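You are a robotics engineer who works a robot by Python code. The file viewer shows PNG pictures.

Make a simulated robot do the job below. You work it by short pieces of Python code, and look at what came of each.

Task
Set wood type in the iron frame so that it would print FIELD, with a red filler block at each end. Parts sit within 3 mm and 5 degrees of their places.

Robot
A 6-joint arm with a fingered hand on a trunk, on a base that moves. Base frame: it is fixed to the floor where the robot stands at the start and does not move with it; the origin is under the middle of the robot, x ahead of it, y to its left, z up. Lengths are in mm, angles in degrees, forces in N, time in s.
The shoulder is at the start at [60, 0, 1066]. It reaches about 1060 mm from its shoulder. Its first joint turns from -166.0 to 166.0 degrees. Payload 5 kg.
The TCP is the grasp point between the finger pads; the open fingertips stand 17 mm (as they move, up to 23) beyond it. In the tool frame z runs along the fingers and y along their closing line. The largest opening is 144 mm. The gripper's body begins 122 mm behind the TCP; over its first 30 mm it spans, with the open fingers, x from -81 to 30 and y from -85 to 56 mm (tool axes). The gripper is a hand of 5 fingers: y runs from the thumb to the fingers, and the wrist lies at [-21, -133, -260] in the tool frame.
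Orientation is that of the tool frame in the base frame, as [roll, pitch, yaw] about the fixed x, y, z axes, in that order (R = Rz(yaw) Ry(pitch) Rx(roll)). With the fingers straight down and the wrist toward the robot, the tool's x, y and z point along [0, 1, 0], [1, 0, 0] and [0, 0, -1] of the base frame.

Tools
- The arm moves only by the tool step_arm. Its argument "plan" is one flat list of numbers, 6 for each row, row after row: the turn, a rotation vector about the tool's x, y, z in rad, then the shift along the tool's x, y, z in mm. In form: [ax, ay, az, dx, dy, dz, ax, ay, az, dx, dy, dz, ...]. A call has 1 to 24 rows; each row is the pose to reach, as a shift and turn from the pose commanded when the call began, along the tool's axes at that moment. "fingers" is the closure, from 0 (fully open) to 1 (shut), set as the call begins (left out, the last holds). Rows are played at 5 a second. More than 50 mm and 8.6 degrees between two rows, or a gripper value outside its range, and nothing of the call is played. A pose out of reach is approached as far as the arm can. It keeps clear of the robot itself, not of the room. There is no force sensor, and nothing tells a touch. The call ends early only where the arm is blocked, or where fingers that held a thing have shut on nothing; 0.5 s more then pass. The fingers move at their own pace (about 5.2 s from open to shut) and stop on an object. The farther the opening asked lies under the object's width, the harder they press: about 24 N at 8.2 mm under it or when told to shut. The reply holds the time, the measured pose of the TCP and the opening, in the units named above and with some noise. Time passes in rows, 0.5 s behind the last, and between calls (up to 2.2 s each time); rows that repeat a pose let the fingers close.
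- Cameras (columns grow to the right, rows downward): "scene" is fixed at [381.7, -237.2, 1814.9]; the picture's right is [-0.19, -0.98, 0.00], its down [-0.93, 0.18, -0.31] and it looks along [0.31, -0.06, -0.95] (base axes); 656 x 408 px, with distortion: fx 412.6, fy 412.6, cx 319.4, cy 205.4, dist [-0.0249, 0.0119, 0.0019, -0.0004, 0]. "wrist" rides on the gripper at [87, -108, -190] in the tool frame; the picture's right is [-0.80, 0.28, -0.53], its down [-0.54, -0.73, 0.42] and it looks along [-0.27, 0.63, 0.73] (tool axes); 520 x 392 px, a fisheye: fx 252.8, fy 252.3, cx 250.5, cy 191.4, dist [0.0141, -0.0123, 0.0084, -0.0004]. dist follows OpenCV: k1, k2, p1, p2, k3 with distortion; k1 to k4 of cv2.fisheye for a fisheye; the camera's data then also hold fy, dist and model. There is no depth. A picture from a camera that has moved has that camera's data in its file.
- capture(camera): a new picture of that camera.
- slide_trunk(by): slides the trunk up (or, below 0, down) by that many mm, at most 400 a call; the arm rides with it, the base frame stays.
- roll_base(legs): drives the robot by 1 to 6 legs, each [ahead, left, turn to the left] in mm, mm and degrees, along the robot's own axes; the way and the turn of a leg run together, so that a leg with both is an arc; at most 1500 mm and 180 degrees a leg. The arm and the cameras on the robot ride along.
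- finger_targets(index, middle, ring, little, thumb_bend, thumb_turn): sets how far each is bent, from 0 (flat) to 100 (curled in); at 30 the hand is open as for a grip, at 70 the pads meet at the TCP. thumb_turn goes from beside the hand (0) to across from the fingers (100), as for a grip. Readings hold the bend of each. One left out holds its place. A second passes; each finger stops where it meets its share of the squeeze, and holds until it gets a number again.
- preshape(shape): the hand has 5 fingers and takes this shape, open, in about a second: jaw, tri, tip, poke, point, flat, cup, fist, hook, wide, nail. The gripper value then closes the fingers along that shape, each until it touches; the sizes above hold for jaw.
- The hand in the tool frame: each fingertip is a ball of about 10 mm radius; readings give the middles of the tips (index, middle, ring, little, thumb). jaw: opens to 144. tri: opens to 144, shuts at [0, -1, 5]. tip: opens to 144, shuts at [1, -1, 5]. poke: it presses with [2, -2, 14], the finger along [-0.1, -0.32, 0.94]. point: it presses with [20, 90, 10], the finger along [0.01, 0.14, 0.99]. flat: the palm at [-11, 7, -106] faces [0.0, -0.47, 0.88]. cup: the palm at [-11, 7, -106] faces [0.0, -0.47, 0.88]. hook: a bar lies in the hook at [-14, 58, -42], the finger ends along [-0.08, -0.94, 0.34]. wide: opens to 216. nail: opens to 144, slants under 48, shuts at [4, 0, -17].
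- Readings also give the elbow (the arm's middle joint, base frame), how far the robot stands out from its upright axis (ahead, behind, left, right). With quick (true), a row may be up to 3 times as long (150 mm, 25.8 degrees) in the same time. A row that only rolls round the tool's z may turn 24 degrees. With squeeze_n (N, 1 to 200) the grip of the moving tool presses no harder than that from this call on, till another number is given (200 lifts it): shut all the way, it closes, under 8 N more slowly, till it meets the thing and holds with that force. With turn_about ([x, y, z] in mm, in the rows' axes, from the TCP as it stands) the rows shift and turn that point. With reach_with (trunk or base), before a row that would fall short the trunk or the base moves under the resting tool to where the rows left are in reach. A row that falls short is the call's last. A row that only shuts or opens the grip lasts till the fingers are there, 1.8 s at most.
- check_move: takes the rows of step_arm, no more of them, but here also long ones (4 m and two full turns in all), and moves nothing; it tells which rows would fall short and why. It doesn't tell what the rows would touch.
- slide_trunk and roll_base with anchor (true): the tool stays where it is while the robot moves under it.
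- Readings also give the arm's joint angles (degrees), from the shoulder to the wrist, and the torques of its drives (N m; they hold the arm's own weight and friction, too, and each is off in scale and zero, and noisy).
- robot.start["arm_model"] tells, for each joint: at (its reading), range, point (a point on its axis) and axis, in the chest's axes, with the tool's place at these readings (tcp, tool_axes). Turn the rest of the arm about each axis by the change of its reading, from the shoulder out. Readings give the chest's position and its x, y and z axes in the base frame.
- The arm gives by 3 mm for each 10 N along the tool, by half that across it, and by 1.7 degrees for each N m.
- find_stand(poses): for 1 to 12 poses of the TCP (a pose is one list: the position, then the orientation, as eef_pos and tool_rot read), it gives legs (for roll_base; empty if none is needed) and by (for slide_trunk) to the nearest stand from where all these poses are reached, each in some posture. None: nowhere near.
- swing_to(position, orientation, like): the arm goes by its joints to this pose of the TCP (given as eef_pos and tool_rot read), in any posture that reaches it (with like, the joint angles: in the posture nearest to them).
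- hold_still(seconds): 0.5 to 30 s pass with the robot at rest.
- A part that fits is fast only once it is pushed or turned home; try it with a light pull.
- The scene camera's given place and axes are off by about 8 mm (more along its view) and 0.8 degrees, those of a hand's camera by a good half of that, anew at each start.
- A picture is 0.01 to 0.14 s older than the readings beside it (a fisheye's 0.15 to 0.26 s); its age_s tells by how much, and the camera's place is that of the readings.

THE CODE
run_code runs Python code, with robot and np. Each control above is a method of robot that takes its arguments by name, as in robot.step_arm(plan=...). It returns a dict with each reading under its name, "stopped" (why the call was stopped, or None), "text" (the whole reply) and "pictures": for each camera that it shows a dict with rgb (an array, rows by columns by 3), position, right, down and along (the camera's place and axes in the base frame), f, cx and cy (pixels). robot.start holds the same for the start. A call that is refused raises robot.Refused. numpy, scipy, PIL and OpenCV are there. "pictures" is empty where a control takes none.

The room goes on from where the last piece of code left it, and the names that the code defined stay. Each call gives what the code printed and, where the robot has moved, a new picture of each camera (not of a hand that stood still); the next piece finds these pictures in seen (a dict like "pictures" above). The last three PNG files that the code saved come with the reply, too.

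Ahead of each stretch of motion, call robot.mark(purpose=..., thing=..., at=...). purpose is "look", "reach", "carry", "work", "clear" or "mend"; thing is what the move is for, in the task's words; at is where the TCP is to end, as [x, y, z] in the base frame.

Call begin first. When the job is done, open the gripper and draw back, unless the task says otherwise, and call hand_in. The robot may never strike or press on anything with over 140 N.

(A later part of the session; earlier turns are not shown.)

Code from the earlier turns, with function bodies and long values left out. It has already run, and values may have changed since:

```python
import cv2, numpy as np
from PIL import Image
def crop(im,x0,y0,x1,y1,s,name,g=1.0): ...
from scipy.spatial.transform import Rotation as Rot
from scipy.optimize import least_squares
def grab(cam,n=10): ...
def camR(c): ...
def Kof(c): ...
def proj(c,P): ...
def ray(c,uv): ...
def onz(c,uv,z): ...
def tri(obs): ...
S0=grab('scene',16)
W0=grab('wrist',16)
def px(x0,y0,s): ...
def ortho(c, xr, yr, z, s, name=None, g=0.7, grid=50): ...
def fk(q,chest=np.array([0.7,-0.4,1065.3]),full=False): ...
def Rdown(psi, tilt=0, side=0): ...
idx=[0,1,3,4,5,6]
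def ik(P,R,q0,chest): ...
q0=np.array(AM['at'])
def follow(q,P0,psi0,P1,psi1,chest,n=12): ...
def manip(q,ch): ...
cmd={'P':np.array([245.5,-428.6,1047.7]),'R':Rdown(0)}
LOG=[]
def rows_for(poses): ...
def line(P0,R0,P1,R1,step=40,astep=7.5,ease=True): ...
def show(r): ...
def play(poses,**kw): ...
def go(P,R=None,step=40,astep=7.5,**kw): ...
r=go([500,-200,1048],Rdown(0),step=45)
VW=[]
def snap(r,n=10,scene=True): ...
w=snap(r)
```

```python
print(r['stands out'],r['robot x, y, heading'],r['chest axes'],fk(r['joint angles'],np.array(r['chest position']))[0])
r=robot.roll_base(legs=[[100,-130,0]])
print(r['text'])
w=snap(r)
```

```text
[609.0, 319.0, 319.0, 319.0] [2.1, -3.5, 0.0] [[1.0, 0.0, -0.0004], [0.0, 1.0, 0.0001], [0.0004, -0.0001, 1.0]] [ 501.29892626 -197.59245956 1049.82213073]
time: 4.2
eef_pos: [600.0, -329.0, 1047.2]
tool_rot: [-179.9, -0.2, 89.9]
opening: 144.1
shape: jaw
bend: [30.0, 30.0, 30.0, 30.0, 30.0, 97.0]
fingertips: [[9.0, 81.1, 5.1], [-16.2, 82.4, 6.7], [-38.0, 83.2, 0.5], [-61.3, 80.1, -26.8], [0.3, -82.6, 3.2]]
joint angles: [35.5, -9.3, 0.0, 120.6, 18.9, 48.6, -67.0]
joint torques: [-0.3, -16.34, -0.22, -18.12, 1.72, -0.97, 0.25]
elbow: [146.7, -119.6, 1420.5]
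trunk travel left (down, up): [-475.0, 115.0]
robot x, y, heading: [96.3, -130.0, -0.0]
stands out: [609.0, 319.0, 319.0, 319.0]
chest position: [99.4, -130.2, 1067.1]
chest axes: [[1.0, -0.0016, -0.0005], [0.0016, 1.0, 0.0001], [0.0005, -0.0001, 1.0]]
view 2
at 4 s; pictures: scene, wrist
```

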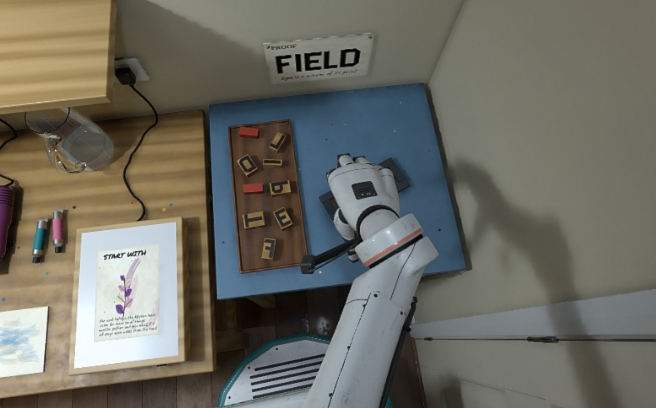

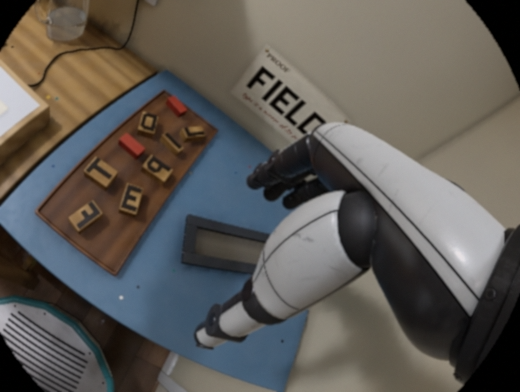

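```python
r=robot.slide_trunk(by=-100)
show(r)
w=snap(r)
r=robot.preshape(shape='tri')
print(r['text'])
w=snap(r)
crop(w['rgb'],0,0,520,392,2,'a.png',.7)
```

```text
{'stopped': None, 'time': 6.0, 'eef_pos': [601.0, -329.5, 948.6], 'tool_rot': [179.9, 0.0, 89.9], 'opening': 144.1, 'fingertips': [[9.0, 81.1, 5.1], [-16.2, 82.4, 6.7], [-38.0, 83.2, 0.5], [-61.1, 79.8, -25.6], [0.3, -82.6, 3.2]], 'bend': [30.0, 30.0, 30.0, 30.0, 30.0, 97.0], 'joint angles': [35.5, -9.3, 0.0, 120.5, 18.8, 48.7, -66.9], 'joint torques': [-0.25, -16.36, -0.17, -17.87, 1.8, -1.0, 0.24], 'chest position': [99.9, -129.6, 964.9]}
view 3
time: 6.9
eef_pos: [600.9, -329.5, 948.2]
tool_rot: [179.9, 0.0, 89.8]
opening: 142.1
shape: tri
bend: [31.0, 30.0, 94.0, 93.0, 31.0, 97.0]
fingertips: [[11.8, 80.6, 5.2], [-12.6, 82.6, 6.5], [-35.6, -9.7, -75.6], [-51.6, -12.8, -80.6], [0.3, -82.6, 3.2]]
joint angles: [35.5, -9.4, 0.0, 120.5, 18.8, 48.6, -66.9]
joint torques: [-0.46, -16.33, -0.27, -18.06, 1.73, -0.99, 0.24]
elbow: [143.1, -117.8, 1320.9]
trunk travel left (down, up): [-375.0, 215.0]
robot x, y, heading: [96.3, -130.0, -0.0]
stands out: [609.0, 319.0, 319.0, 319.0]
chest position: [99.9, -129.6, 964.9]
chest axes: [[1.0, -0.0016, -0.0004], [0.0016, 1.0, 0.0001], [0.0004, -0.0001, 1.0]]
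view 4
at 7 s; pictures: scene, wrist, a.png
```

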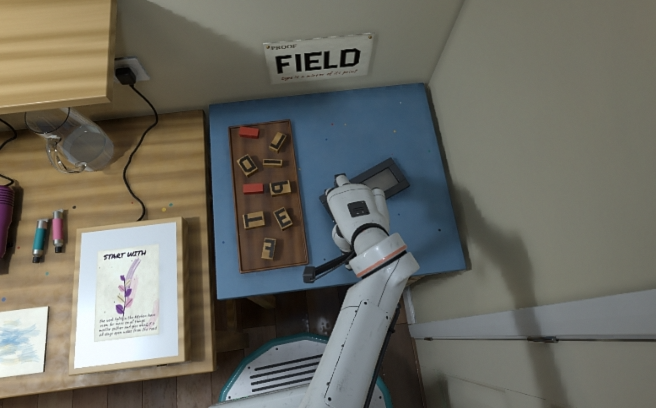

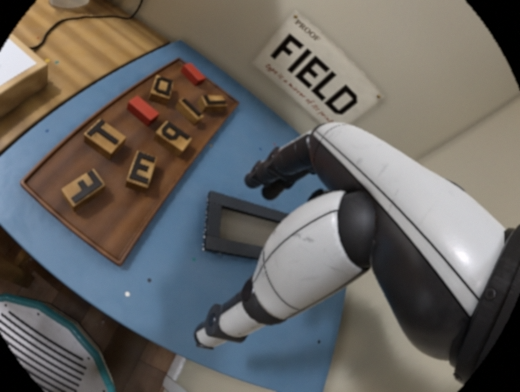

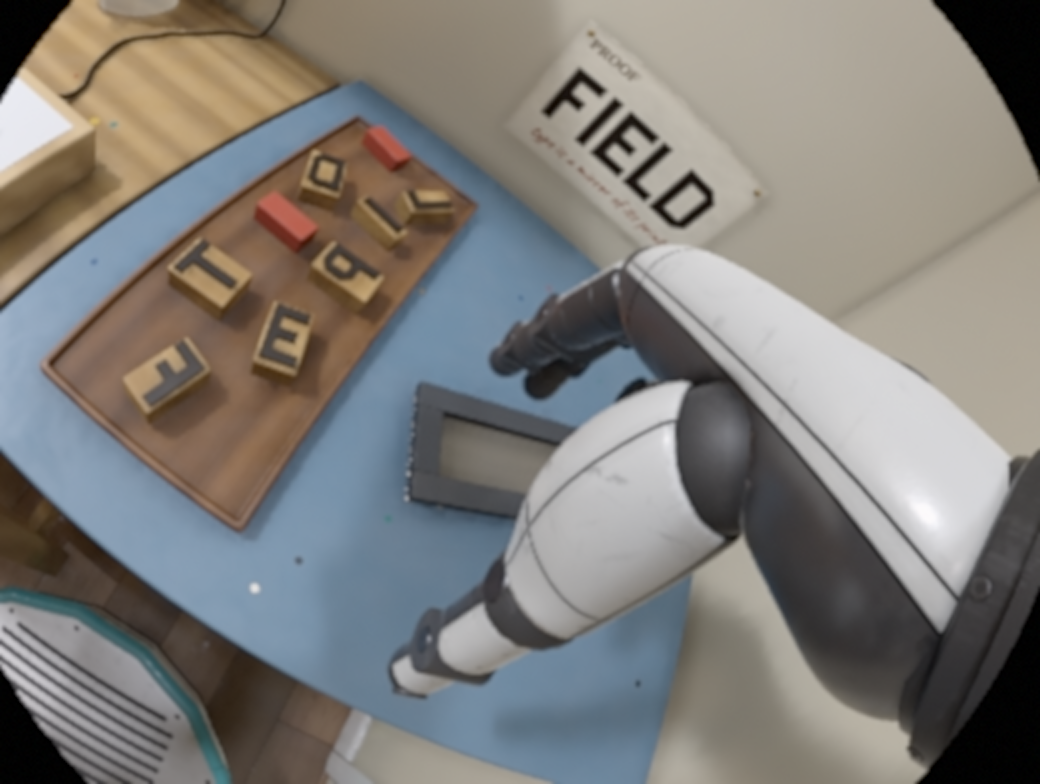

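```python
def toolpose(v):
    rd=v['read'];return np.array(rd['eef_pos'],float),Rot.from_euler('xyz',rd['tool_rot'],degrees=True).as_matrix()
for v in VW:
    P,R=toolpose(v);print((R.T@(v['position']-P)).round(2),(R.T@camR(v)).T.round(4).ravel())
HE_t=np.mean([toolpose(v)[1].T@(v['position']-toolpose(v)[0]) for v in VW],0)
HE_R=Rot.from_matrix([toolpose(v)[1].T@camR(v) for v in VW]).mean().as_matrix()
print(HE_t,HE_R)
for v in VW:
    rd=v['read'];p,R=fk(rd['joint angles'],np.zeros(3));C=np.array(rd['chest axes']).T
    print((C@p+rd['chest position']).round(1),Rot.from_matrix(C@R).as_euler('xyz',degrees=True).round(2),rd['eef_pos'],rd['tool_rot'])
o=[ortho(c,(560,980),(-280,-70),837,1.6) for c in [S0]+VW[:4]]
Image.fromarray(np.hstack(o)).save('a.png')
```

```text
[  87.56 -108.88 -190.76] [-0.7989  0.2808 -0.532  -0.5391 -0.7264  0.4262 -0.2668  0.6273  0.7317]
[  87.53 -109.96 -189.56] [-0.7952  0.2843 -0.5355 -0.5435 -0.7259  0.4216 -0.2689  0.6263  0.7317]
[  88.47 -109.28 -189.2 ] [-0.7963  0.2819 -0.5352 -0.5417 -0.726   0.4237 -0.2691  0.6273  0.7308]
[  87.71 -108.42 -189.69] [-0.7967  0.2849 -0.533  -0.5418 -0.7274  0.421  -0.2678  0.6242  0.7339]
[  87.72 -108.58 -189.69] [-0.7961  0.2856 -0.5335 -0.5427 -0.7269  0.4208 -0.2677  0.6245  0.7337]
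[  87.79808261 -109.02487323 -189.78187816] [[-0.79664637 -0.54177188 -0.26802574]
 [ 0.2834981  -0.72652814  0.62592786]
 [-0.53383836  0.42265837  0.7323773 ]]
[ 246.6 -426.9 1048.7] [-1.7997e+02  2.0000e-02  9.0020e+01] [245.5, -428.6, 1047.7] [-179.9, 0.1, 90.1]
[ 501.3 -197.6 1049.6] [-1.798e+02  5.000e-02  8.998e+01] [501.6, -196.9, 1048.2] [-179.8, -0.1, 90.0]
[ 599.9 -328.3 1049.8] [-1.7991e+02 -2.0000e-02  8.9840e+01] [600.0, -329.0, 1047.2] [-179.9, -0.2, 89.9]
[ 600.5 -327.8  948.3] [-1.799e+02 -4.000e-02  8.980e+01] [601.0, -329.5, 948.6] [179.9, 0.0, 89.9]
[ 600.7 -328.3  949.2] [1.7998e+02 1.1000e-01 8.9790e+01] [600.9, -329.5, 948.2] [179.9, 0.0, 89.8]
at 7 s; pictures: a.png
```

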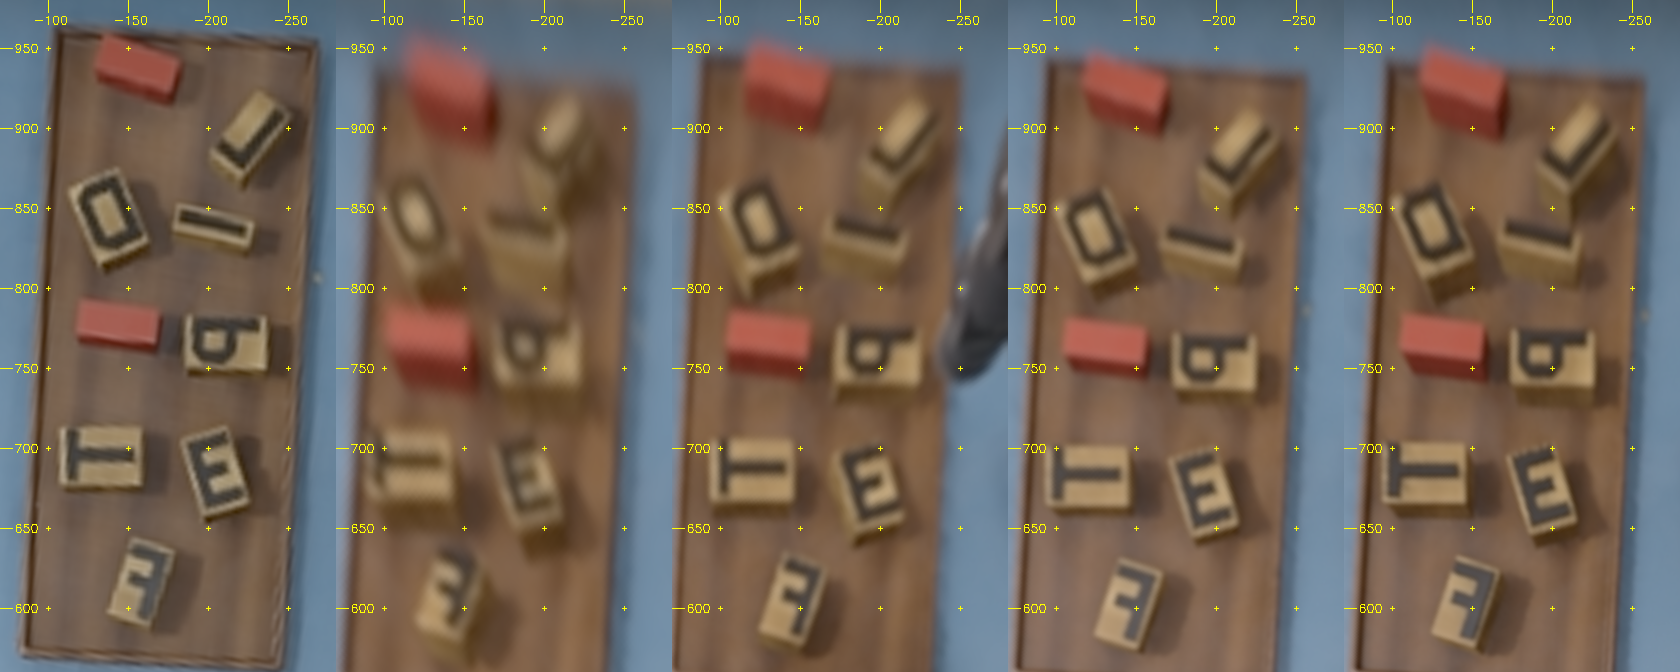

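```python
cmd['P']=np.array([600.6,-328.6,948.7]);cmd['R']=Rdown(-0.15)
robot.mark(purpose='reach',thing='red filler block',at=[771,-130,835])
r=go([770,-130,895],Rdown(-6),step=20,fingers=0.68)
w=snap(r)
crop(w['rgb'],0,0,520,392,2,'a.png',.7)
```

```text
{'stopped': None, 'time': 11.6, 'eef_pos': [768.8, -130.4, 894.4], 'tool_rot': [-179.7, 0.2, 84.1], 'opening': 46.4, 'fingertips': [[12.0, 33.0, 6.2], [-13.3, 33.2, 4.4], [-36.0, -10.0, -79.2], [-51.1, -12.0, -88.5], [-0.2, -34.8, 4.5]], 'bend': [57.0, 57.0, 95.0, 96.0, 57.0, 100.0], 'joint angles': [0.8, 8.8, 0.0, 108.4, -14.8, 30.6, 2.6], 'joint torques': [0.25, -24.25, -0.18, -18.51, 0.19, -2.35, 0.23], 'chest position': [99.8, -129.6, 965.8]}
cmd [ 770. -130.  895.] [180.   0.  84.]
view 5
at 12 s; pictures: scene, wrist, a.png
```

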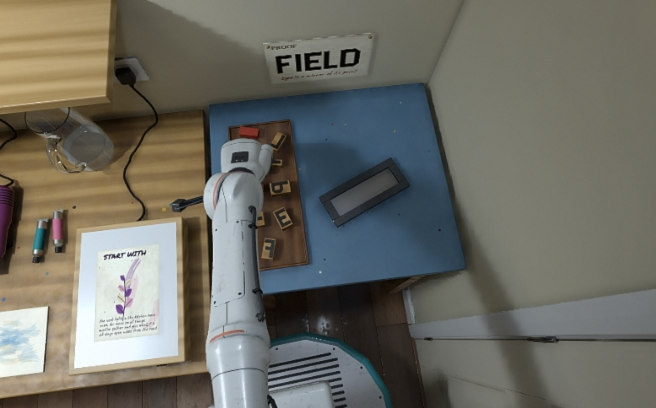

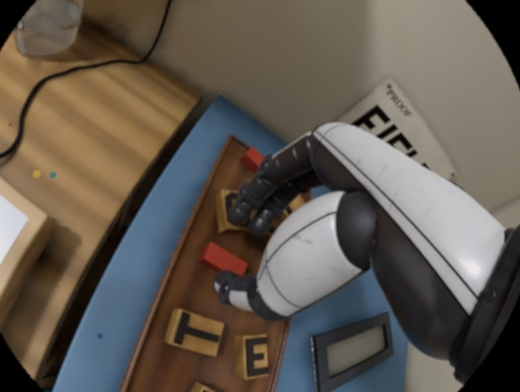

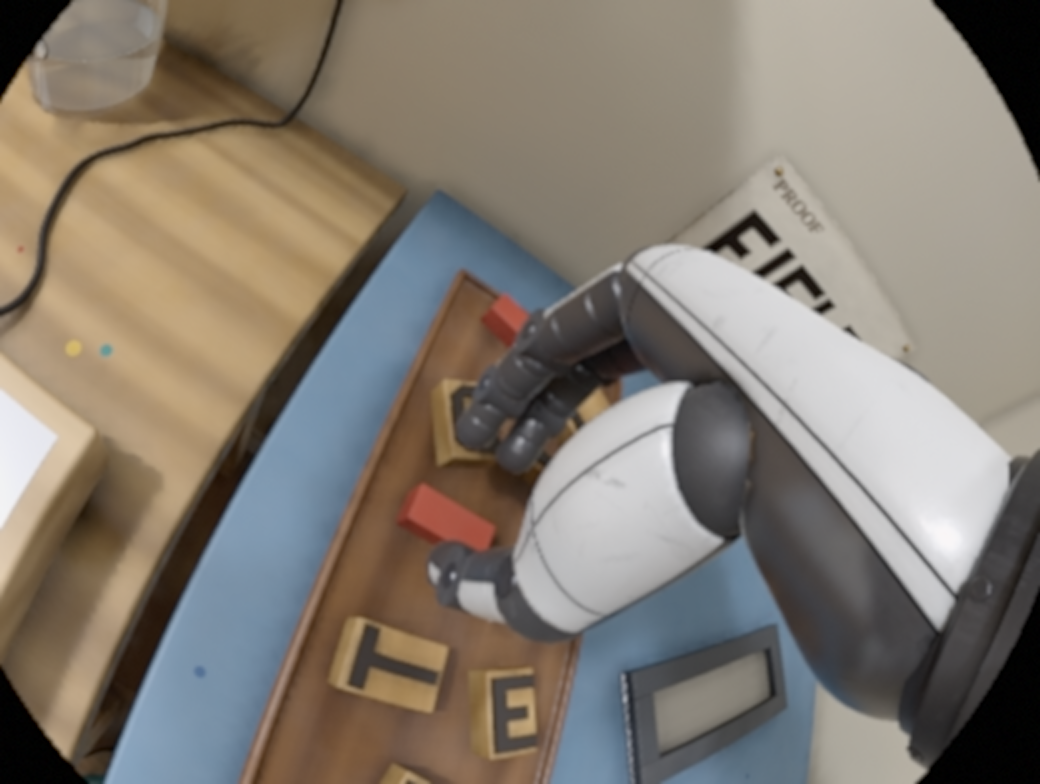

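```python
w=VW[5]
def persp(c,target,fov_mm,n=900,name=None,g=.7,up=None):
    # virtual pinhole view aimed at target
    z=np.array(target,float)-c['position'];d=np.linalg.norm(z);z/=d
    x=np.cross(z,[0,0,1.] if up is None else up);x/=np.linalg.norm(x);y=np.cross(z,x)
    f=n*d/fov_mm
    vc=dict(position=c['position'],right=x,down=y,along=z,f=f,fy=f,cx=(n-1)/2,cy=(n-1)/2,dist=np.zeros(5),model='radial')
    U,V=np.meshgrid(np.arange(n),np.arange(n))
    D=((U.ravel()-vc['cx'])/f)[:,None]*x+((V.ravel()-vc['cy'])/f)[:,None]*y+z
    uv=proj(c,c['position']+D*100).astype(np.float32)
    o=cv2.remap(c['rgb'].astype(np.float32),uv[:,0].reshape(n,n),uv[:,1].reshape(n,n),cv2.INTER_CUBIC)
    o=(255*(np.clip(o,0,255)/255)**g).astype(np.uint8).copy()
    if name: Image.fromarray(o).save(name)
    return o,vc
o,vc=persp(w,[770,-130,880],130,g=.55)
P,R=toolpose(w)
for i in (0,1,4):
    tp=P+R@np.array(w['read']['fingertips'][i]);u=proj(vc,tp)[0]
    cv2.circle(o,tuple(int(round(k)) for k in u),int(vc['f']*10/np.linalg.norm(tp-vc['position'])),(0,255,0),1)
Image.fromarray(o).save('a.png')
persp(w,[685,-155,830],140,name='b.png')
persp(w,[720,-410,815],220,name='c.png');
```

```text
at 12 s; pictures: a.png, b.png, c.png
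```

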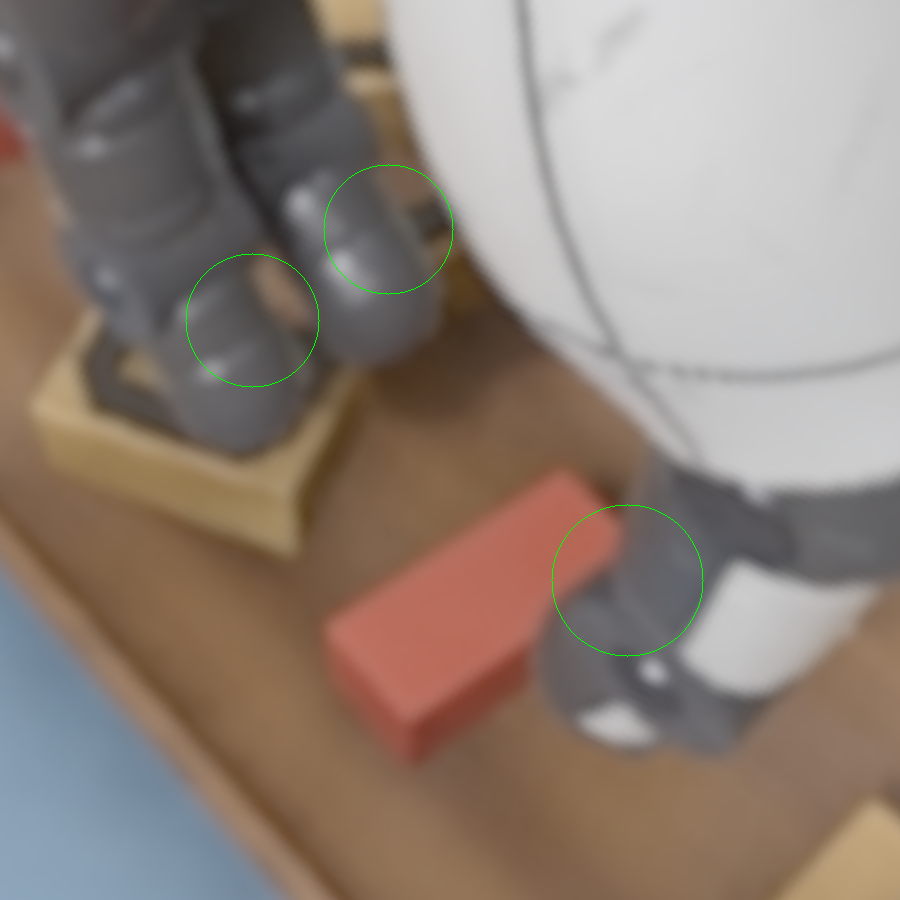

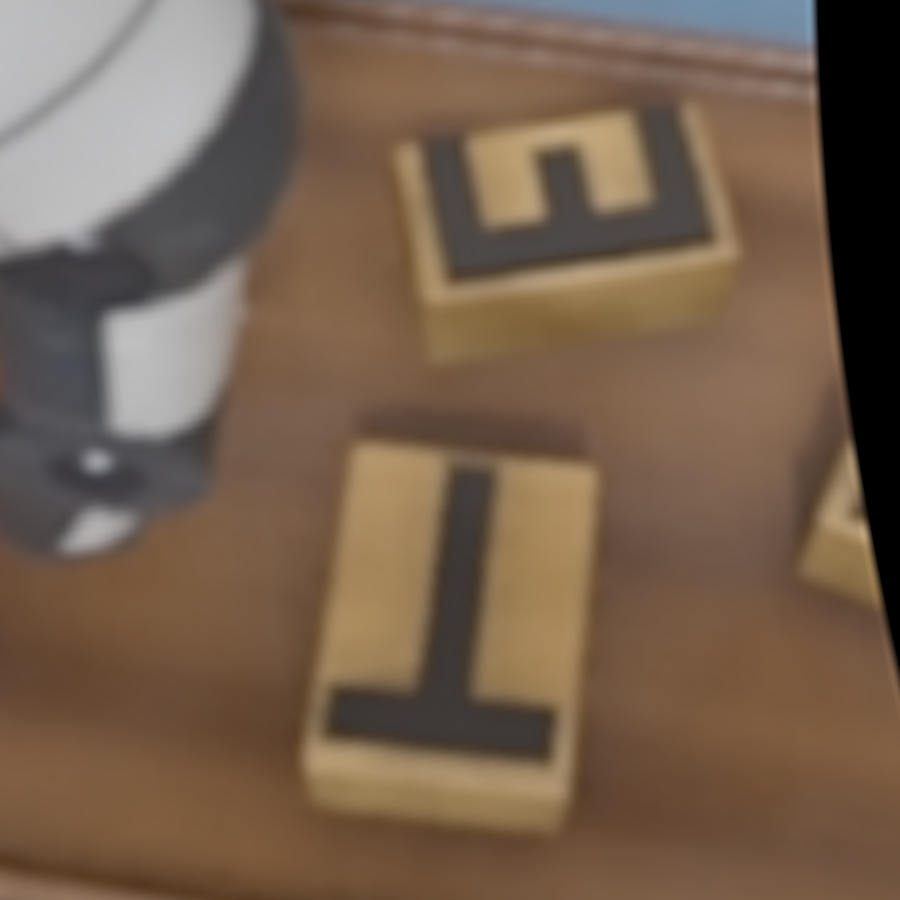

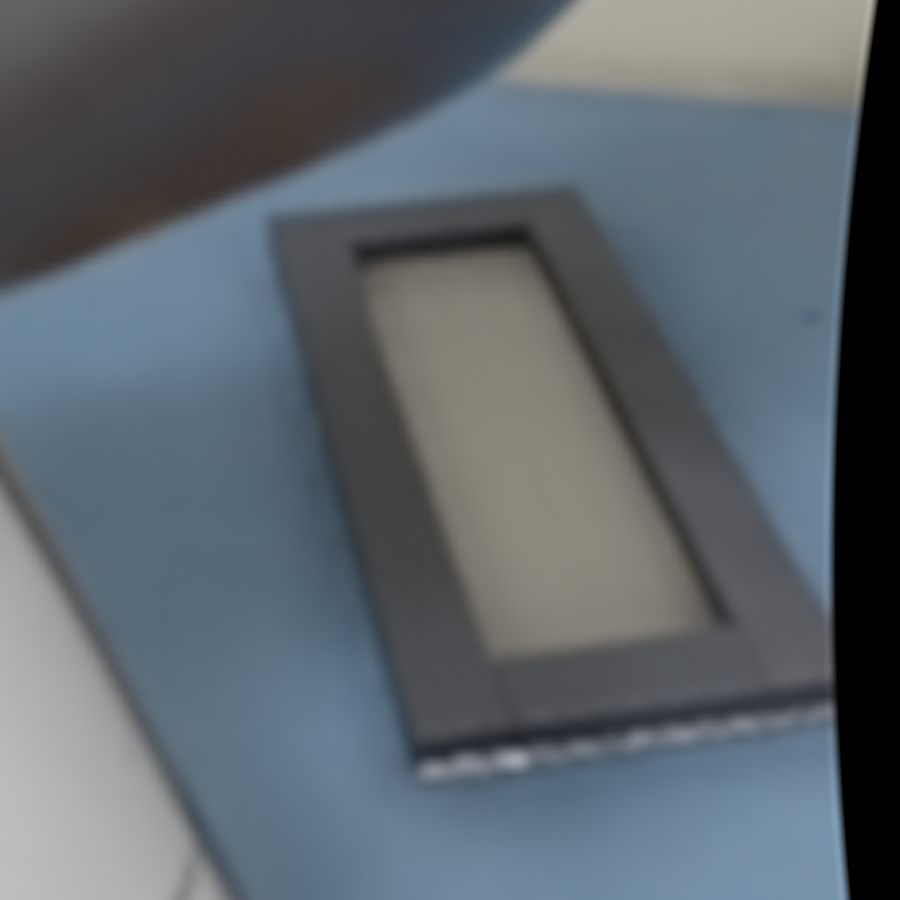

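```python
def blob(im,uv,rad=4,search=3):
    u0,v0=int(round(uv[0])),int(round(uv[1]));m=rad+search+3
    if u0<m or v0<m or u0>=im.shape[1]-m or v0>=im.shape[0]-m: return None
    pa=im[v0-m:v0+m+1,u0-m:u0+m+1].astype(np.float32)
    d=np.linalg.norm(cv2.GaussianBlur(pa,(0,0),.8)-cv2.GaussianBlur(pa,(0,0),2.2),axis=2)[m-search:m+search+1,m-search:m+search+1]
    j,i=np.unravel_index(d.argmax(),d.shape);u0+=i-search;v0+=j-search
    pa=im[v0-rad:v0+rad+1,u0-rad:u0+rad+1].reshape(-1,3);X,Y=[k.ravel() for k in np.meshgrid(np.arange(-rad,rad+1),np.arange(-rad,rad+1))]
    def f(p,ret=False):
        A=np.c_[np.exp(-((X-p[0])**2+(Y-p[1])**2)/(2*p[2]**2)),np.ones(len(X)),X,Y];c=np.linalg.lstsq(A,pa,rcond=None)[0]
        return c if ret else (A@c-pa).ravel()
    s=least_squares(f,[0,0,1.2],bounds=([-2.5,-2.5,.4],[2.5,2.5,3.5]));c=f(s.x,True)
    return np.array([u0,v0])+s.x[:2],np.linalg.norm(c[0])/np.std(s.fun),s.x[2],c[0]
t=px(200,70,4);pc=px(250,20,7);h=px(0,0,2)
man={'white':{'S':t(481,808),0:px(100,20,5)(346,521),1:h(425,561),2:(121,297),3:h(254,588)},
'dark':{'S':t(498,757),0:px(100,20,5)(406,508),1:h(451,541),3:h(299,560),2:(138,287)},
'blueL':{'S':t(94,689),0:px(100,20,5)(135,177),1:h(279,330),3:h(94,261),5:h(200,671)},
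'darkR':{'S':t(958,640),1:h(662,628),3:h(638,683)},
'blueM':{'S':t(796,578),5:h(747,776)},
'teal':{'S':t(546,659),3:h(388,519)},
'blueF':{'S':t(506,277),3:h(521,297)},
'pinL':{'S':pc(125,188),1:h(636,141),3:h(591,34),5:h(778,173),2:(268,48),0:(268,6)},
'pinR':{'S':pc(840,120),3:h(757,194),5:h(906,349),0:(323,52)},
'wy':{1:h(241,200),3:h(94,121),5:h(73,348),'S':(157,206)},
'wt':{1:h(253,203),3:h(113,124),5:h(106,350),'S':(166,205)},
}
OBS=[]
for k,d in man.items():
    for vi,uv in d.items():
        c=S0 if vi=='S' else VW[vi]
        big=(vi==5 and k[0]=='w')
        b_=blob(c['rgb'],uv,rad=6 if big else 3 if (k[:3]=='pin' or vi=='S') else 4,search=1 if big else 2)
        if b_ is None: print(k,vi,'edge');continue
        print(k,vi,np.round(uv,1),b_[0].round(2),round(b_[1],1),round(b_[2],2),b_[3].round(0))
        OBS.append((k,vi,b_[0]))
crop(S0['rgb'],130,180,200,230,10,'a.png')
crop(VW[2]['rgb'],0,0,520,392,2,'b.png',.7)
```

```text
white S [319.9 271.6] [319.8  271.71] 80.7 0.78 [114. 100.  86.]
white 0 [168.8 123.8] [168.76 124.07] 84.0 1.17 [67. 51. 38.]
white 1 [212.2 280.2] [212.21 280.12] 68.0 1.31 [90. 69. 49.]
white 2 [121 297] [120.73 297.12] 74.2 1.42 [116.  90.  67.]
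white 3 [126.8 293.8] [126.88 293.87] 56.6 1.75 [126.  98.  70.]
dark S [324.1 258.9] [324.13 259.07] 75.1 0.73 [-40. -48. -55.]
dark 0 [180.8 121.2] [180.84 121.16] 65.4 1.1 [-17. -21. -24.]
dark 1 [225.2 270.2] [225.13 270.24] 87.5 1.12 [-30. -38. -45.]
dark 3 [149.2 279.8] [148.87 280.2 ] 102.6 1.4 [-38. -53. -66.]
dark 2 [138 287] [137.63 286.58] 95.4 1.2 [-29. -40. -49.]
blueL S [223.1 241.9] [222.89 241.92] 50.7 0.82 [-44. -44. -37.]
blueL 0 [126.6  55. ] [122.5   54.53] 9.0 2.75 [-4. 35. 76.]
blueL 1 [139.2 164.8] [138.77 165.24] 93.1 1.18 [-28. -26. -20.]
blueL 3 [ 46.8 130.2] [ 46.57 130.52] 66.3 1.26 [-32. -33. -25.]
blueL 5 [ 99.8 335.2] [ 99.4  335.35] 37.8 2.22 [-46. -45. -31.]
darkR S [439.1 229.6] [439.07 229.59] 50.9 0.85 [-53. -64. -74.]
darkR 1 [330.8 313.8] [330.33 313.75] 56.7 1.11 [-15. -20. -24.]
darkR 3 [318.8 341.2] [318.61 341.7 ] 47.3 1.16 [-29. -36. -43.]
blueM S [398.6 214.1] [398.43 214.03] 72.1 0.66 [-36. -36. -32.]
blueM 5 edge
teal S [336.1 234.4] [335.84 234.31] 17.7 0.84 [-14.  -4. -12.]
teal 3 [193.8 259.2] [193.48 259.25] 50.2 1.52 [-20.  -3. -15.]
blueF S [326.1 138.9] [325.9  139.04] 78.0 0.67 [-32. -32. -28.]
blueF 3 [260.2 148.2] [259.98 148.88] 49.0 1.1 [-14. -14. -10.]
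pinL S [267.4  46.4] [268.01  46.78] 12.8 0.95 [ -72.  -86. -100.]
pinL 1 [317.8  70.2] [316.37  70.84] 10.6 1.04 [-36. -43. -50.]
pinL 3 [295.2  16.8] [295.18  16.87] 13.0 1.19 [-37. -49. -65.]
pinL 5 [388.8  86.2] [388.69  86.04] 21.4 1.6 [-68. -77. -91.]
pinL 2 [268  48] [266.59  50.46] 17.0 1.19 [-44. -50. -60.]
pinL 0 edge
pinR S [369.6  36.7] [369.97  37.  ] 14.8 1.02 [-48. -59. -75.]
pinR 3 [378.2  96.8] [377.83  96.65] 30.4 1.27 [-48. -51. -59.]
pinR 5 [452.8 174.2] [452.28 174.14] 30.1 1.24 [-45. -51. -60.]
pinR 0 [323  52] [321.85  50.97] 15.2 0.97 [-22. -27. -30.]
wy 1 [120.2  99.8] [123.5  103.03] 12.9 3.0 [-52. -57. -71.]
wy 3 [46.8 60.2] [42.5  55.89] 18.8 3.12 [-69. -70. -77.]
wy 5 [ 36.2 173.8] [ 36.63 173.1 ] 22.3 2.97 [ 63.  57. -11.]
wy S [157 206] [152.5  204.54] 21.3 2.82 [34. 34. 26.]
wt 1 [126.2 101.2] [125.35 101.86] 8.2 1.98 [-52. -21.  -1.]
wt 3 [56.2 61.8] [56.34 61.96] 11.9 1.33 [-50.  -9.  12.]
wt 5 [ 52.8 174.8] [ 52.69 174.7 ] 30.3 2.12 [-111.  -15.   27.]
wt S [166 205] [165.5 205.5] 9.9 3.0 [73. 31.  7.]
at 12 s; pictures: a.png, b.png
```

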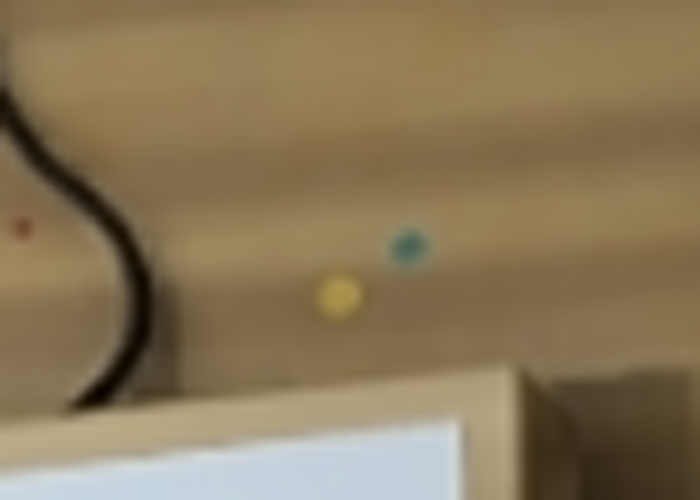

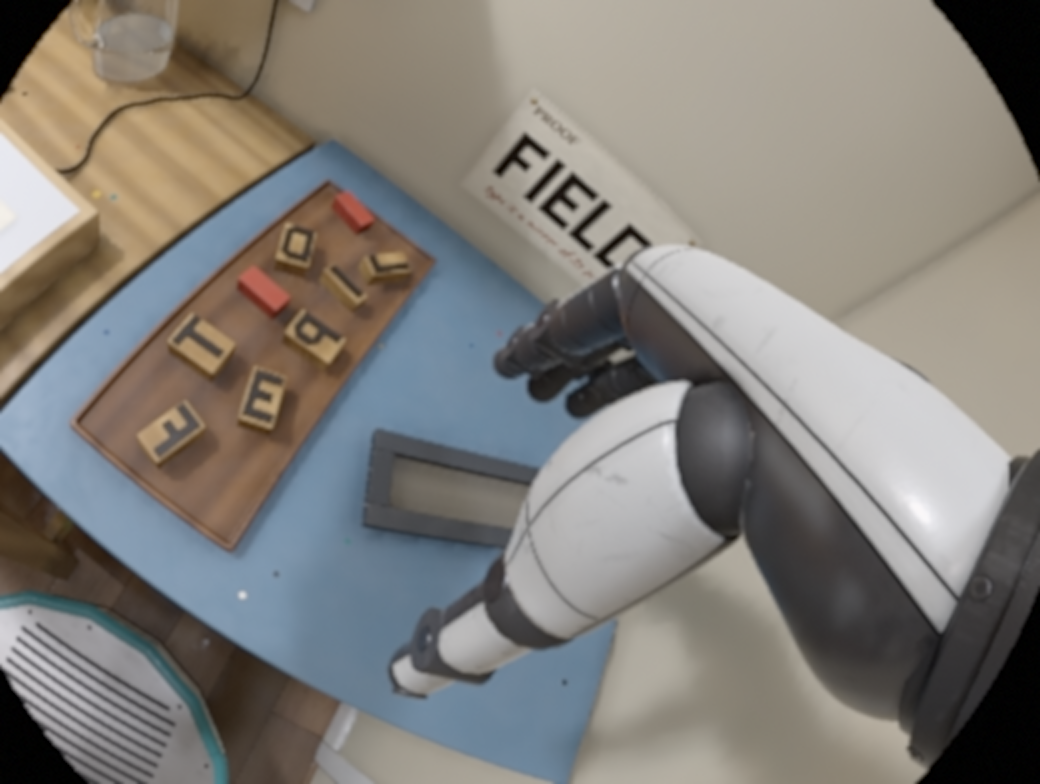

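```python
print(VW[3]['position'],VW[4]['position'],VW[3]['along'],VW[4]['along'])
OBS=[o for o in OBS if o[0] not in('wy','wt') and not(o[0]=='blueL' and o[1]==0)]
z=px(130,180,10)
def addobs(k,vi,uv,rad=3):
    c=S0 if vi=='S' else VW[vi];b_=blob(c['rgb'],uv,rad=rad,search=0)
    if b_ is None: return
    print(k,vi,np.round(uv,1),b_[0].round(2),round(b_[1],1),round(b_[2],2))
    if b_[1]>12 and np.linalg.norm(b_[0]-uv)<1.3: OBS.append((k,vi,b_[0]))
addobs('wy','S',z(339,296),4);addobs('wt','S',z(408,247),4);addobs('wy',5,h(73,348),6);addobs('wt',5,h(106,350),6)
addobs('wy',2,h(97,194));addobs('wt',2,h(113,197));addobs('wt',3,h(113,124));addobs('blueL',2,h(106,332));addobs('darkR',2,h(564,682));addobs('teal',2,h(348,541));addobs('blueF',2,h(472,345));addobs('blueL',0,(126.6,55),2)
addobs('wr','S',z(22,228),2);addobs('wr',5,h(21,248));addobs('wr',2,h(25,93));addobs('wr',1,h(138,94))
b_=blob(np.pad(VW[5]['rgb'],((0,10),(0,0),(0,0)),'edge'),h(747,776),3,0);print(b_);OBS.append(('blueM',5,b_[0]))

src='''
class Prob:
    def __init__(s): s.x={};s.terms={}
    def add(s,name,deps,fn): s.terms[name]=(deps,fn)
    def solve(s,names=None,free=None,it=5,verbose=True,cov=False):
        names=list(s.terms) if names is None else names
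        keys=sorted({d for n in names for d in s.terms[n][0] if free is None or free(d)})
        off={};n=0
        for k in keys: s.x[k]=np.atleast_1d(np.array(s.x[k],float));off[k]=n;n+=len(s.x[k])
        for t in range(it):
            H=np.zeros((n,n));g=np.zeros(n);cost=0
            for nm in names:
                deps,fn=s.terms[nm];r=fn(s.x);cost+=r@r;J=[];ii=[]
                for d in deps:
                    if d not in off: continue
                    for j in range(len(s.x[d])):
                        e=0.02;s.x[d][j]+=e;J.append((fn(s.x)-r)/e);s.x[d][j]-=e;ii.append(off[d]+j)
                if not ii: continue
                J=np.array(J);H[np.ix_(ii,ii)]+=J@J.T;g[ii]+=J@r
            dx=-np.linalg.solve(H+1e-4*np.eye(n),g)
            for k in keys: s.x[k]+=dx[off[k]:off[k]+len(s.x[k])]
            if verbose: print('cost',round(cost,1),'step',np.abs(dx).max().round(2))
            if np.abs(dx).max()<0.02: break
        C=np.sqrt(np.diag(np.linalg.inv(H+1e-4*np.eye(n))))
        s.sd={k:C[off[k]:off[k]+len(s.x[k])] for k in keys}
'''
exec(src)
def rv(a): return cv2.Rodrigues(np.array(a,float)/300.)[0]   # angles are held as mm at 300 mm
def irv(R): return Rot.from_matrix(R).as_rotvec()*300
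def camx(x,vi):
    c=S0 if vi=='S' else VW[vi];d=x['cam%s'%vi]
    if 'R0' not in c: c['R0']=camR(c)
    return c['position']+d[:3],rv(d[3:])@c['R0']
def cam(vi,x=None,rgb=None):
    c=dict(S0 if vi=='S' else VW[vi]);p,R=camx(PB.x if x is None else x,vi)
    c['position']=p;c['right'],c['down'],c['along']=R.T
    if rgb is not None: c['rgb']=rgb
    return c
def toolmeas(v):
    rd=v['read'];P1,R1=toolpose(v)
    p,R=fk(rd['joint angles'],np.zeros(3));C=np.array(rd['chest axes']).T;P2=C@p+rd['chest position']+FKOFF;R2=C@R
    R3=camR(v)@HE_R.T;P3=v['position']-R3@HE_t
    return (P1+P2+P3)/3,Rot.from_matrix([R1,R2,R3]).mean().as_matrix(),[P1,P2,P3],[R1,R2,R3]
FKOFF=np.array([0,-0.7,-1.0])
def toolx(x,vi):
    p,R=camx(x,vi);Rt=R@(rv(x['he'][3:])@HE_R).T
    return p-Rt@(HE_t+x['he'][:3]),Rt
PB=Prob();X=PB.x
X['he']=np.zeros(6);X['camS']=np.zeros(6);X['ztab']=np.array([810.])
PB.add('he',['he'],lambda x:x['he']/np.array([5,5,5,2.6,2.6,2.6]))
PB.add('camS',['camS'],lambda x:x['camS']/np.array([8,8,14,4.2,4.2,4.2]))
def addview(vi):
    X['cam%d'%vi]=np.zeros(6);P,R,Ps,Rs=toolmeas(VW[vi])
    def f(x):
        p,r=toolx(x,vi);return np.r_[(p-P)/0.5,irv(r@R.T)/0.45]
    PB.add('pose%d'%vi,['cam%d'%vi,'he'],f)
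    PB.solve(['pose%d'%vi],lambda d:d!='he',verbose=False)
for vi in range(6):
    P,R,Ps,Rs=toolmeas(VW[vi]);print(vi,(np.array(Ps)-P).round(1).tolist(),[np.degrees(irv(r_@R.T)/300).round(2).tolist() for r_ in Rs])
    addview(vi)
TAB=['white','dark','blueL','darkR','blueM','teal','blueF']
def addpt(k,vi,uv):
    sg=0.15 if k in TAB else 0.4
    def f(x):
        P=np.r_[x['p'+k],x['ztab']] if k in TAB else x['p'+k]
        return (proj(cam(vi,x),P)[0]-uv)/sg
    PB.add('pt_%s_%s'%(k,vi),['p'+k,'cam%s'%vi]+(['ztab'] if k in TAB else []),f)
for k in {o[0] for o in OBS}:
    P,_=tri([(S0 if vi=='S' else VW[vi],uv) for kk,vi,uv in OBS if kk==k]);X['p'+k]=P[:2] if k in TAB else P
for o in OBS: addpt(*o)
PB.solve(it=8)
for k in X: print(k,X[k].round(2),PB.sd[k].round(2))
for n,(d,f) in PB.terms.items():
    if np.abs(f(X)).max()>1.3: print(n,f(X).round(1))
```

```text
[ 492.4 -241.6 1138.1] [ 492.3 -241.4 1137.7] [ 0.625  -0.2689 -0.7328] [ 0.6248 -0.2698 -0.7326]
wy S [163.4 209.2] [163.52 209.16] 11.0 1.15
wt S [170.4 204.2] [170.43 204.29] 12.5 1.06
wy 5 [ 36.2 173.8] [ 36.28 173.49] 18.5 2.72
wt 5 [ 52.8 174.8] [ 52.69 174.7 ] 30.3 2.12
wy 2 [48.2 96.8] [47.87 96.63] 12.6 1.37
wt 2 [56.2 98.2] [56.38 98.07] 14.3 1.24
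wt 3 [56.2 61.8] [56.41 61.89] 16.1 1.33
blueL 2 [ 52.8 165.8] [ 52.76 165.66] 98.1 1.17
darkR 2 [281.8 340.8] [281.84 340.74] 75.4 1.14
teal 2 [173.8 270.2] [173.29 270.23] 36.9 1.34
blueF 2 [235.8 172.2] [235.25 172.31] 55.4 1.0
blueL 0 [126.6  55. ] [126.46  54.99] 69.3 1.05
wr S [131.8 202.4] [131.77 202.38] 49.9 0.68
wr 5 [ 10.2 123.8] [  9.83 124.21] 49.5 1.22
wr 2 [12.2 46.2] [11.94 46.42] 39.0 0.97
wr 1 [68.8 46.8] [68.81 46.56] 31.3 1.0
(array([373.1949923 , 387.60399571]), np.float64(31.190134214960995), np.float64(0.9973184838894009), array([-10.93772842, -11.26733165,  -9.69354703]))
0 [[-0.5, -0.4, -0.3], [0.6, 0.6, -0.3], [-0.1, -0.2, 0.7]] [[-0.09, 0.07, 0.06], [-0.01, -0.0, -0.02], [0.1, -0.07, -0.04]]
1 [[0.4, 0.6, -0.1], [0.1, -0.7, 0.3], [-0.4, 0.1, -0.1]] [[0.09, 0.0, -0.02], [-0.06, 0.0, -0.03], [-0.03, -0.01, 0.05]]
2 [[0.0, -0.1, -0.4], [-0.1, -0.2, 1.1], [0.1, 0.3, -0.7]] [[0.08, 0.04, 0.03], [-0.1, 0.04, -0.03], [0.02, -0.08, -0.0]]
3 [[0.1, -0.3, 0.6], [-0.4, 0.7, -0.8], [0.3, -0.3, 0.2]] [[-0.02, -0.11, 0.03], [0.03, 0.08, -0.07], [-0.01, 0.03, 0.04]]
4 [[0.0, -0.2, 0.1], [-0.2, 0.4, 0.1], [0.1, -0.2, -0.2]] [[0.04, -0.07, -0.02], [-0.07, 0.01, -0.02], [0.02, 0.06, 0.04]]
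5 [[-0.1, -0.1, 0.3], [-0.2, 0.2, 0.2], [0.3, -0.1, -0.5]] [[-0.08, -0.01, 0.07], [0.01, 0.07, -0.07], [0.07, -0.06, -0.0]]
cost 78173.5 step 111.47
cost 12662.0 step 42.66
cost 10796.6 step 11.52
cost 10755.8 step 3.24
cost 10753.7 step 0.79
cost 10753.5 step 0.24
cost 10753.5 step 0.06
cost 10753.5 step 0.02
he [35.76 -5.63 -4.08  7.97 -2.24  2.61] [3.9  3.98 4.49 0.59 0.44 0.5 ]
camS [ 10.5  -34.88  43.65  20.65  13.94   4.63] [5.34 4.53 4.95 1.02 1.41 0.54]
ztab [812.03] [4.57]
cam0 [-7.44 34.02  4.4  -1.78  6.68 -2.56] [4.03 3.96 4.54 0.52 0.56 0.43]
cam1 [-1.04 43.21 -1.99 -7.9   8.99 -6.6 ] [4.05 3.94 4.51 0.47 0.62 0.51]
cam2 [-3.92 39.97  2.38 -7.01  7.9  -3.06] [3.99 3.88 4.51 0.48 0.64 0.51]
cam3 [-8.58 34.96  1.72 -2.89  6.99 -2.01] [3.98 3.91 4.51 0.45 0.62 0.51]
cam4 [-5.79 36.13  4.09 -2.33  7.65 -2.84] [4.03 3.94 4.53 0.63 0.74 0.67]
cam5 [-3.24 28.19 14.28  8.37  9.67  0.74] [4.01 3.91 4.52 0.48 0.7  0.57]
ppinL [1030.04 -209.17 1015.39] [4.04 3.8  4.65]
pwy [780.33 182.34 736.08] [4.49 5.01 6.35]
pdark [ 538.55 -246.25] [4.03 3.96]
pdarkR [ 553.51 -552.46] [3.98 4.06]
pblueF [ 856.87 -315.89] [4.09 3.85]
pwhite [ 509.37 -229.25] [4.04 3.97]
pwt [783.3  148.03 759.51] [4.27 4.41 5.09]
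pwr [797.83 281.85 788.46] [4.42 4.81 5.07]
pteal [ 594.05 -288.54] [4.   3.93]
ppinR [1012.23 -453.79 1011.17] [4.03 3.81 4.72]
pblueL [630.82  -3.94] [4.08 4.03]
pblueM [ 617.53 -458.97] [3.98 3.98]
he [ 7.2 -1.1 -0.8  3.1 -0.9  1. ]
camS [ 1.3 -4.4  3.1  4.9  3.3  1.1]
pose0 [-2.1 -3.3  2.5  2.2 -3.7 -0.4]
pose1 [  3.7   4.8  -8.4 -13.    2.2  -8.1]
pose2 [  3.2   2.5  -0.9 -10.4  -1.1  -0.9]
pose3 [-3.7 -2.7 -3.  -1.6 -1.9  1.8]
pose5 [-1.2 -1.1  9.8 22.6  2.6  7.1]
pt_white_S [-7.1 -2.4]
pt_white_0 [1.4 3.9]
pt_white_1 [-0.9  2.5]
pt_dark_S [-6.  -2.3]
pt_dark_0 [2.6 2. ]
pt_dark_1 [-0.6  1.4]
pt_dark_2 [0.9 1.5]
pt_blueL_S [17.3 -2.6]
pt_blueL_1 [-12.5  -6.2]
pt_blueL_3 [-1.1  2.6]
pt_blueL_5 [ 8.2 -2.2]
pt_darkR_S [6.8 4. ]
pt_darkR_1 [-0.5 -6. ]
pt_darkR_3 [-2.7  0.7]
pt_blueM_S [-0.9 -5.5]
pt_teal_S [-2.9  0.9]
pt_blueF_S [6.4 6.9]
pt_blueF_3 [ 2.1 -3.6]
pt_pinL_S [-4.9  4.4]
pt_pinL_1 [ 3.5 -5.8]
pt_pinL_3 [4.1 0.4]
pt_pinL_5 [-6.6  5. ]
pt_pinL_2 [ 6.4 -2. ]
pt_pinR_S [-5.  -1.8]
pt_pinR_3 [-0.1  3. ]
pt_pinR_5 [-0.2  1.7]
pt_pinR_0 [ 3.7 -0.7]
pt_wt_S [ 3.5 -4. ]
pt_wy_5 [ 4.6 -0.4]
pt_wt_5 [2.3 0.2]
pt_wy_2 [-7.5 -1.1]
pt_wt_2 [-5.5 -6.6]
pt_wt_3 [-2.9  4.2]
pt_blueL_2 [-8.6 -3.6]
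pt_darkR_2 [-1.2 -2. ]
pt_blueF_2 [-1.1 -4.8]
pt_blueL_0 [-3.9 -6. ]
pt_wr_S [-28.3   4.6]
pt_wr_5 [-38.3 -18.9]
pt_wr_2 [34.4 32.7]
pt_wr_1 [41.1 34. ]
pt_blueM_5 [0.2 4.3]
at 12 s; pictures: none, as the robot has not moved
```

```python
for n in('pt_wr_1','pt_wr_2'): PB.terms.pop(n)
addpt('wy','S',np.array([163.5,209.16]))
PB.solve(it=10)
for k in X: print(k,X[k].round(2),PB.sd[k].round(2))
for n,(d,f) in PB.terms.items():
    if np.abs(f(X)).max()>1.3: print(n,f(X).round(1))
def tips(vi,ids,fov=50,n=400):
    w=VW[vi];c=dict(w);c['position']=HE_t;c['right'],c['down'],c['along']=HE_R.T
    out=[];vcs=[]
    for i in ids:
        tp=np.array(w['read']['fingertips'][i]);o,vc=persp(c,tp+[0,0,12],fov,n,g=.55,up=[0,0,-1.]);u=proj(vc,tp)[0]
        cv2.circle(o,tuple(int(round(k)) for k in u),int(vc['f']*10/np.linalg.norm(tp-vc['position'])),(0,255,0),1);out.append(o);vcs.append(vc)
    return np.hstack(out),vcs
o4,vc4=tips(4,(0,1,4));o5,vc5=tips(5,(0,1,4));o3,vc3=tips(3,(0,1,2))
Image.fromarray(np.vstack([o4,o5,o3])).save('a.png')
```

```text
cost 5655.1 step 93.25
cost 701.7 step 12.07
cost 34.7 step 0.38
cost 34.5 step 0.0
he [ 1.58  1.16  1.41 -0.74 -2.28  1.7 ] [3.88 3.88 4.64 0.6  0.43 0.51]
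camS [-2.25  8.52  7.91  0.43  3.41 -1.1 ] [5.16 4.66 5.03 1.06 1.42 0.55]
ztab [818.63] [4.7]
cam0 [ 1.25  1.84 -1.79 -2.28 -0.73 -1.49] [3.93 3.93 4.67 0.52 0.57 0.44]
cam1 [ 1.63  1.1  -1.62 -2.71  0.13 -2.1 ] [3.95 3.94 4.66 0.46 0.63 0.52]
cam2 [ 1.35  1.57 -0.32 -2.51 -0.45 -1.48] [3.88 3.88 4.65 0.48 0.65 0.52]
cam3 [ 0.63  2.25 -2.   -1.97 -1.1  -1.85] [3.88 3.87 4.65 0.44 0.63 0.51]
cam4 [ 0.89  1.93 -1.37 -2.4  -1.06 -1.92] [3.93 3.93 4.67 0.63 0.75 0.68]
cam5 [ 1.62  1.91 -0.81 -2.91 -0.32 -1.87] [3.9  3.93 4.66 0.48 0.72 0.58]
ppinL [1030.27 -238.39 1026.9 ] [3.92 3.74 4.8 ]
pwy [769.83 106.12 797.54] [4.21 4.49 5.69]
pdark [ 554.89 -276.89] [3.94 3.88]
pdarkR [ 569.94 -574.98] [3.89 3.9 ]
pblueF [ 872.52 -347.05] [4.02 3.76]
pwhite [ 526.15 -260.28] [3.95 3.9 ]
pwt [779.01  86.43 798.93] [4.1  4.25 5.11]
pwr [805.34 186.9  796.94] [4.57 5.19 6.32]
pteal [ 609.47 -318.18] [3.91 3.85]
ppinR [1010.71 -477.57 1026.22] [3.91 3.7  4.86]
pblueL [646.57 -38.87] [3.99 4.  ]
pblueM [ 629.91 -484.95] [3.89 3.87]
pose1 [-1.3 -1.6 -1.1 -1.3  1.9 -0.3]
pt_pinL_1 [-0.4  1.4]
at 12 s; pictures: a.png
```

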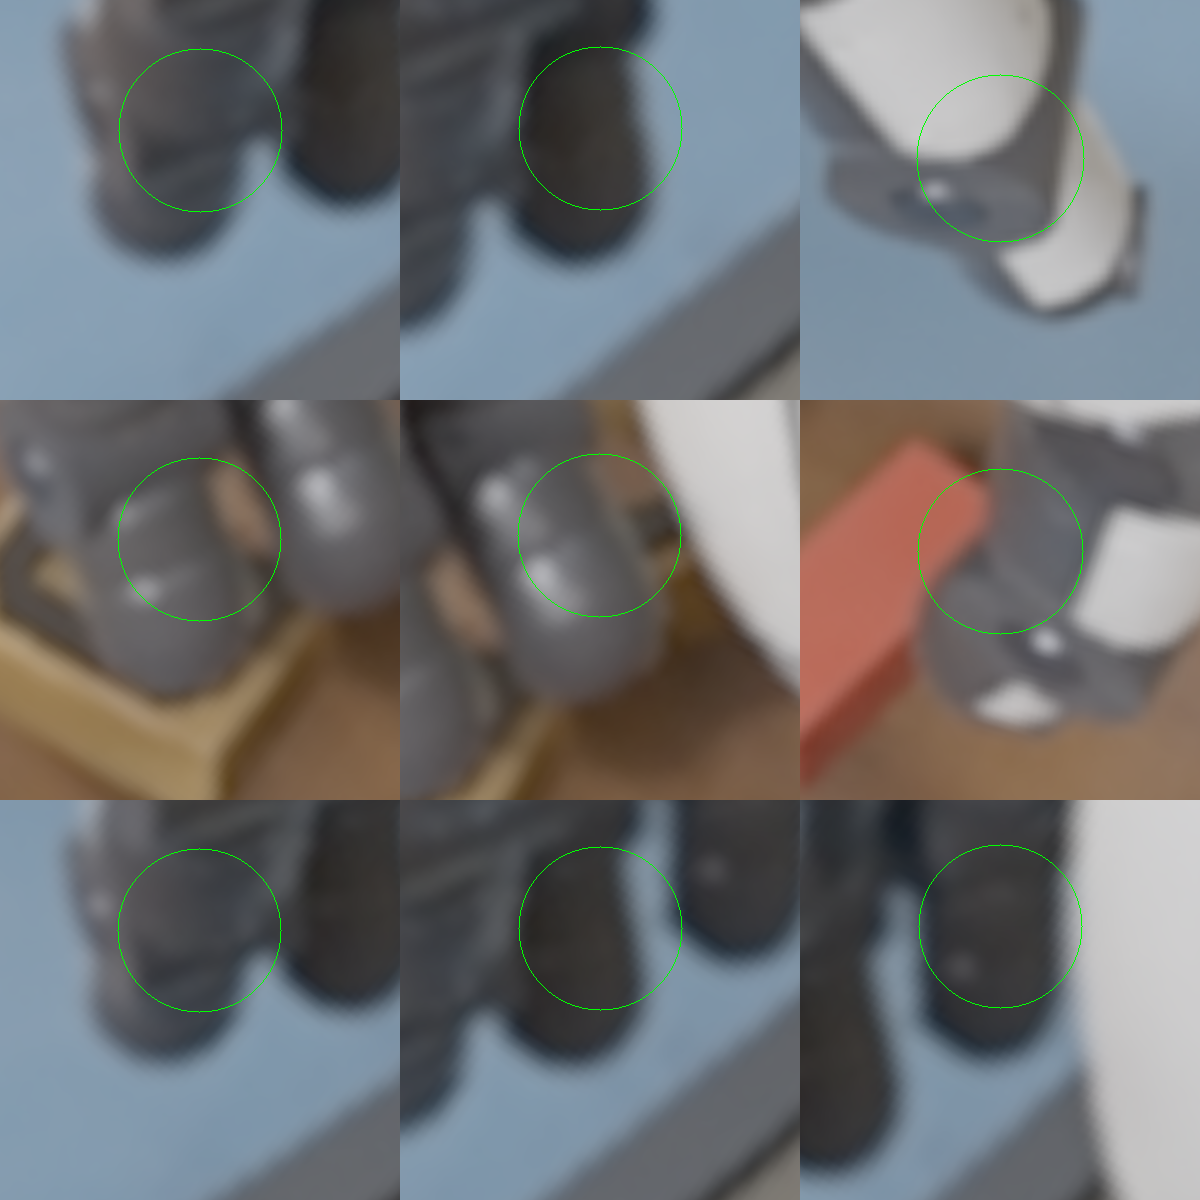

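```python
def camtool(x):
    c=dict(VW[0]);c['position']=HE_t+x['he'][:3];c['right'],c['down'],c['along']=(rv(x['he'][3:])@HE_R).T;return c
c0=camtool({'he':np.zeros(6)})
TIPO=[]
for vi,vcs,ids,uvs in [(4,vc4,(0,1,4),[(166,188),(180,193),(250,232)]),(5,vc5,(0,1,4),[(170,220),(180,222),(200,243)]),(3,vc3,(0,1,2),[(165,187),(180,192),(190,187)])]:
    for vc,i,uv in zip(vcs,ids,uvs):
        TIPO.append((vi,i,np.array(VW[vi]['read']['fingertips'][i]),proj(c0,vc['position']+100*ray(vc,uv))[0]))
def f(t_):
    c=camtool({'he':np.r_[t_,X['he'][3:]]});return np.concatenate([proj(c,tp)[0]-uv for _,_,tp,uv in TIPO])
s=least_squares(f,np.zeros(3));print(s.x,HE_R.T@s.x,s.fun.reshape(-1,2).round(1).tolist(),f(np.zeros(3)).reshape(-1,2).round(1).tolist())
outs=[]
for vi in (0,1,2,3,4,5):
    c=cam('S',rgb=VW[vi]['scene']['rgb']);P,R=toolx(X,vi)
    o,vc=persp(c,P+R@[0,-10,-60],330,560,up=[1.,0,0],g=.6)
    for sh,col in((np.zeros(3),(0,255,0)),(X['he'][:3]-s.x,(255,0,0))):
        for tp in VW[vi]['read']['fingertips']:
            tp=P+R@(tp+sh);u=proj(vc,tp)[0];cv2.circle(o,tuple(int(round(k)) for k in u),int(vc['f']*10/np.linalg.norm(tp-vc['position'])),col,1)
    u=proj(vc,camx(X,vi)[0])[0];cv2.drawMarker(o,tuple(int(round(k)) for k in u),(255,255,0),0,9)
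    outs.append(o)
Image.fromarray(np.vstack([np.hstack(outs[:3]),np.hstack(outs[3:])])).save('a.png')
```

```text
[-5.76553134  8.36232716  0.55635314] [ 6.66679084 -2.71671594  7.18698479] [[-1.0, 0.2], [-0.9, -0.7], [0.0, 0.0], [0.8, -0.1], [1.5, -0.2], [1.6, 1.3], [-1.0, 0.4], [-0.8, -0.5], [-1.0, -0.7]] [[4.8, -2.0], [4.4, -3.1], [9.4, -6.9], [7.7, -3.4], [7.7, -3.8], [9.8, -4.3], [4.8, -1.8], [4.3, -2.9], [3.6, -3.3]]
at 12 s; pictures: a.png
```

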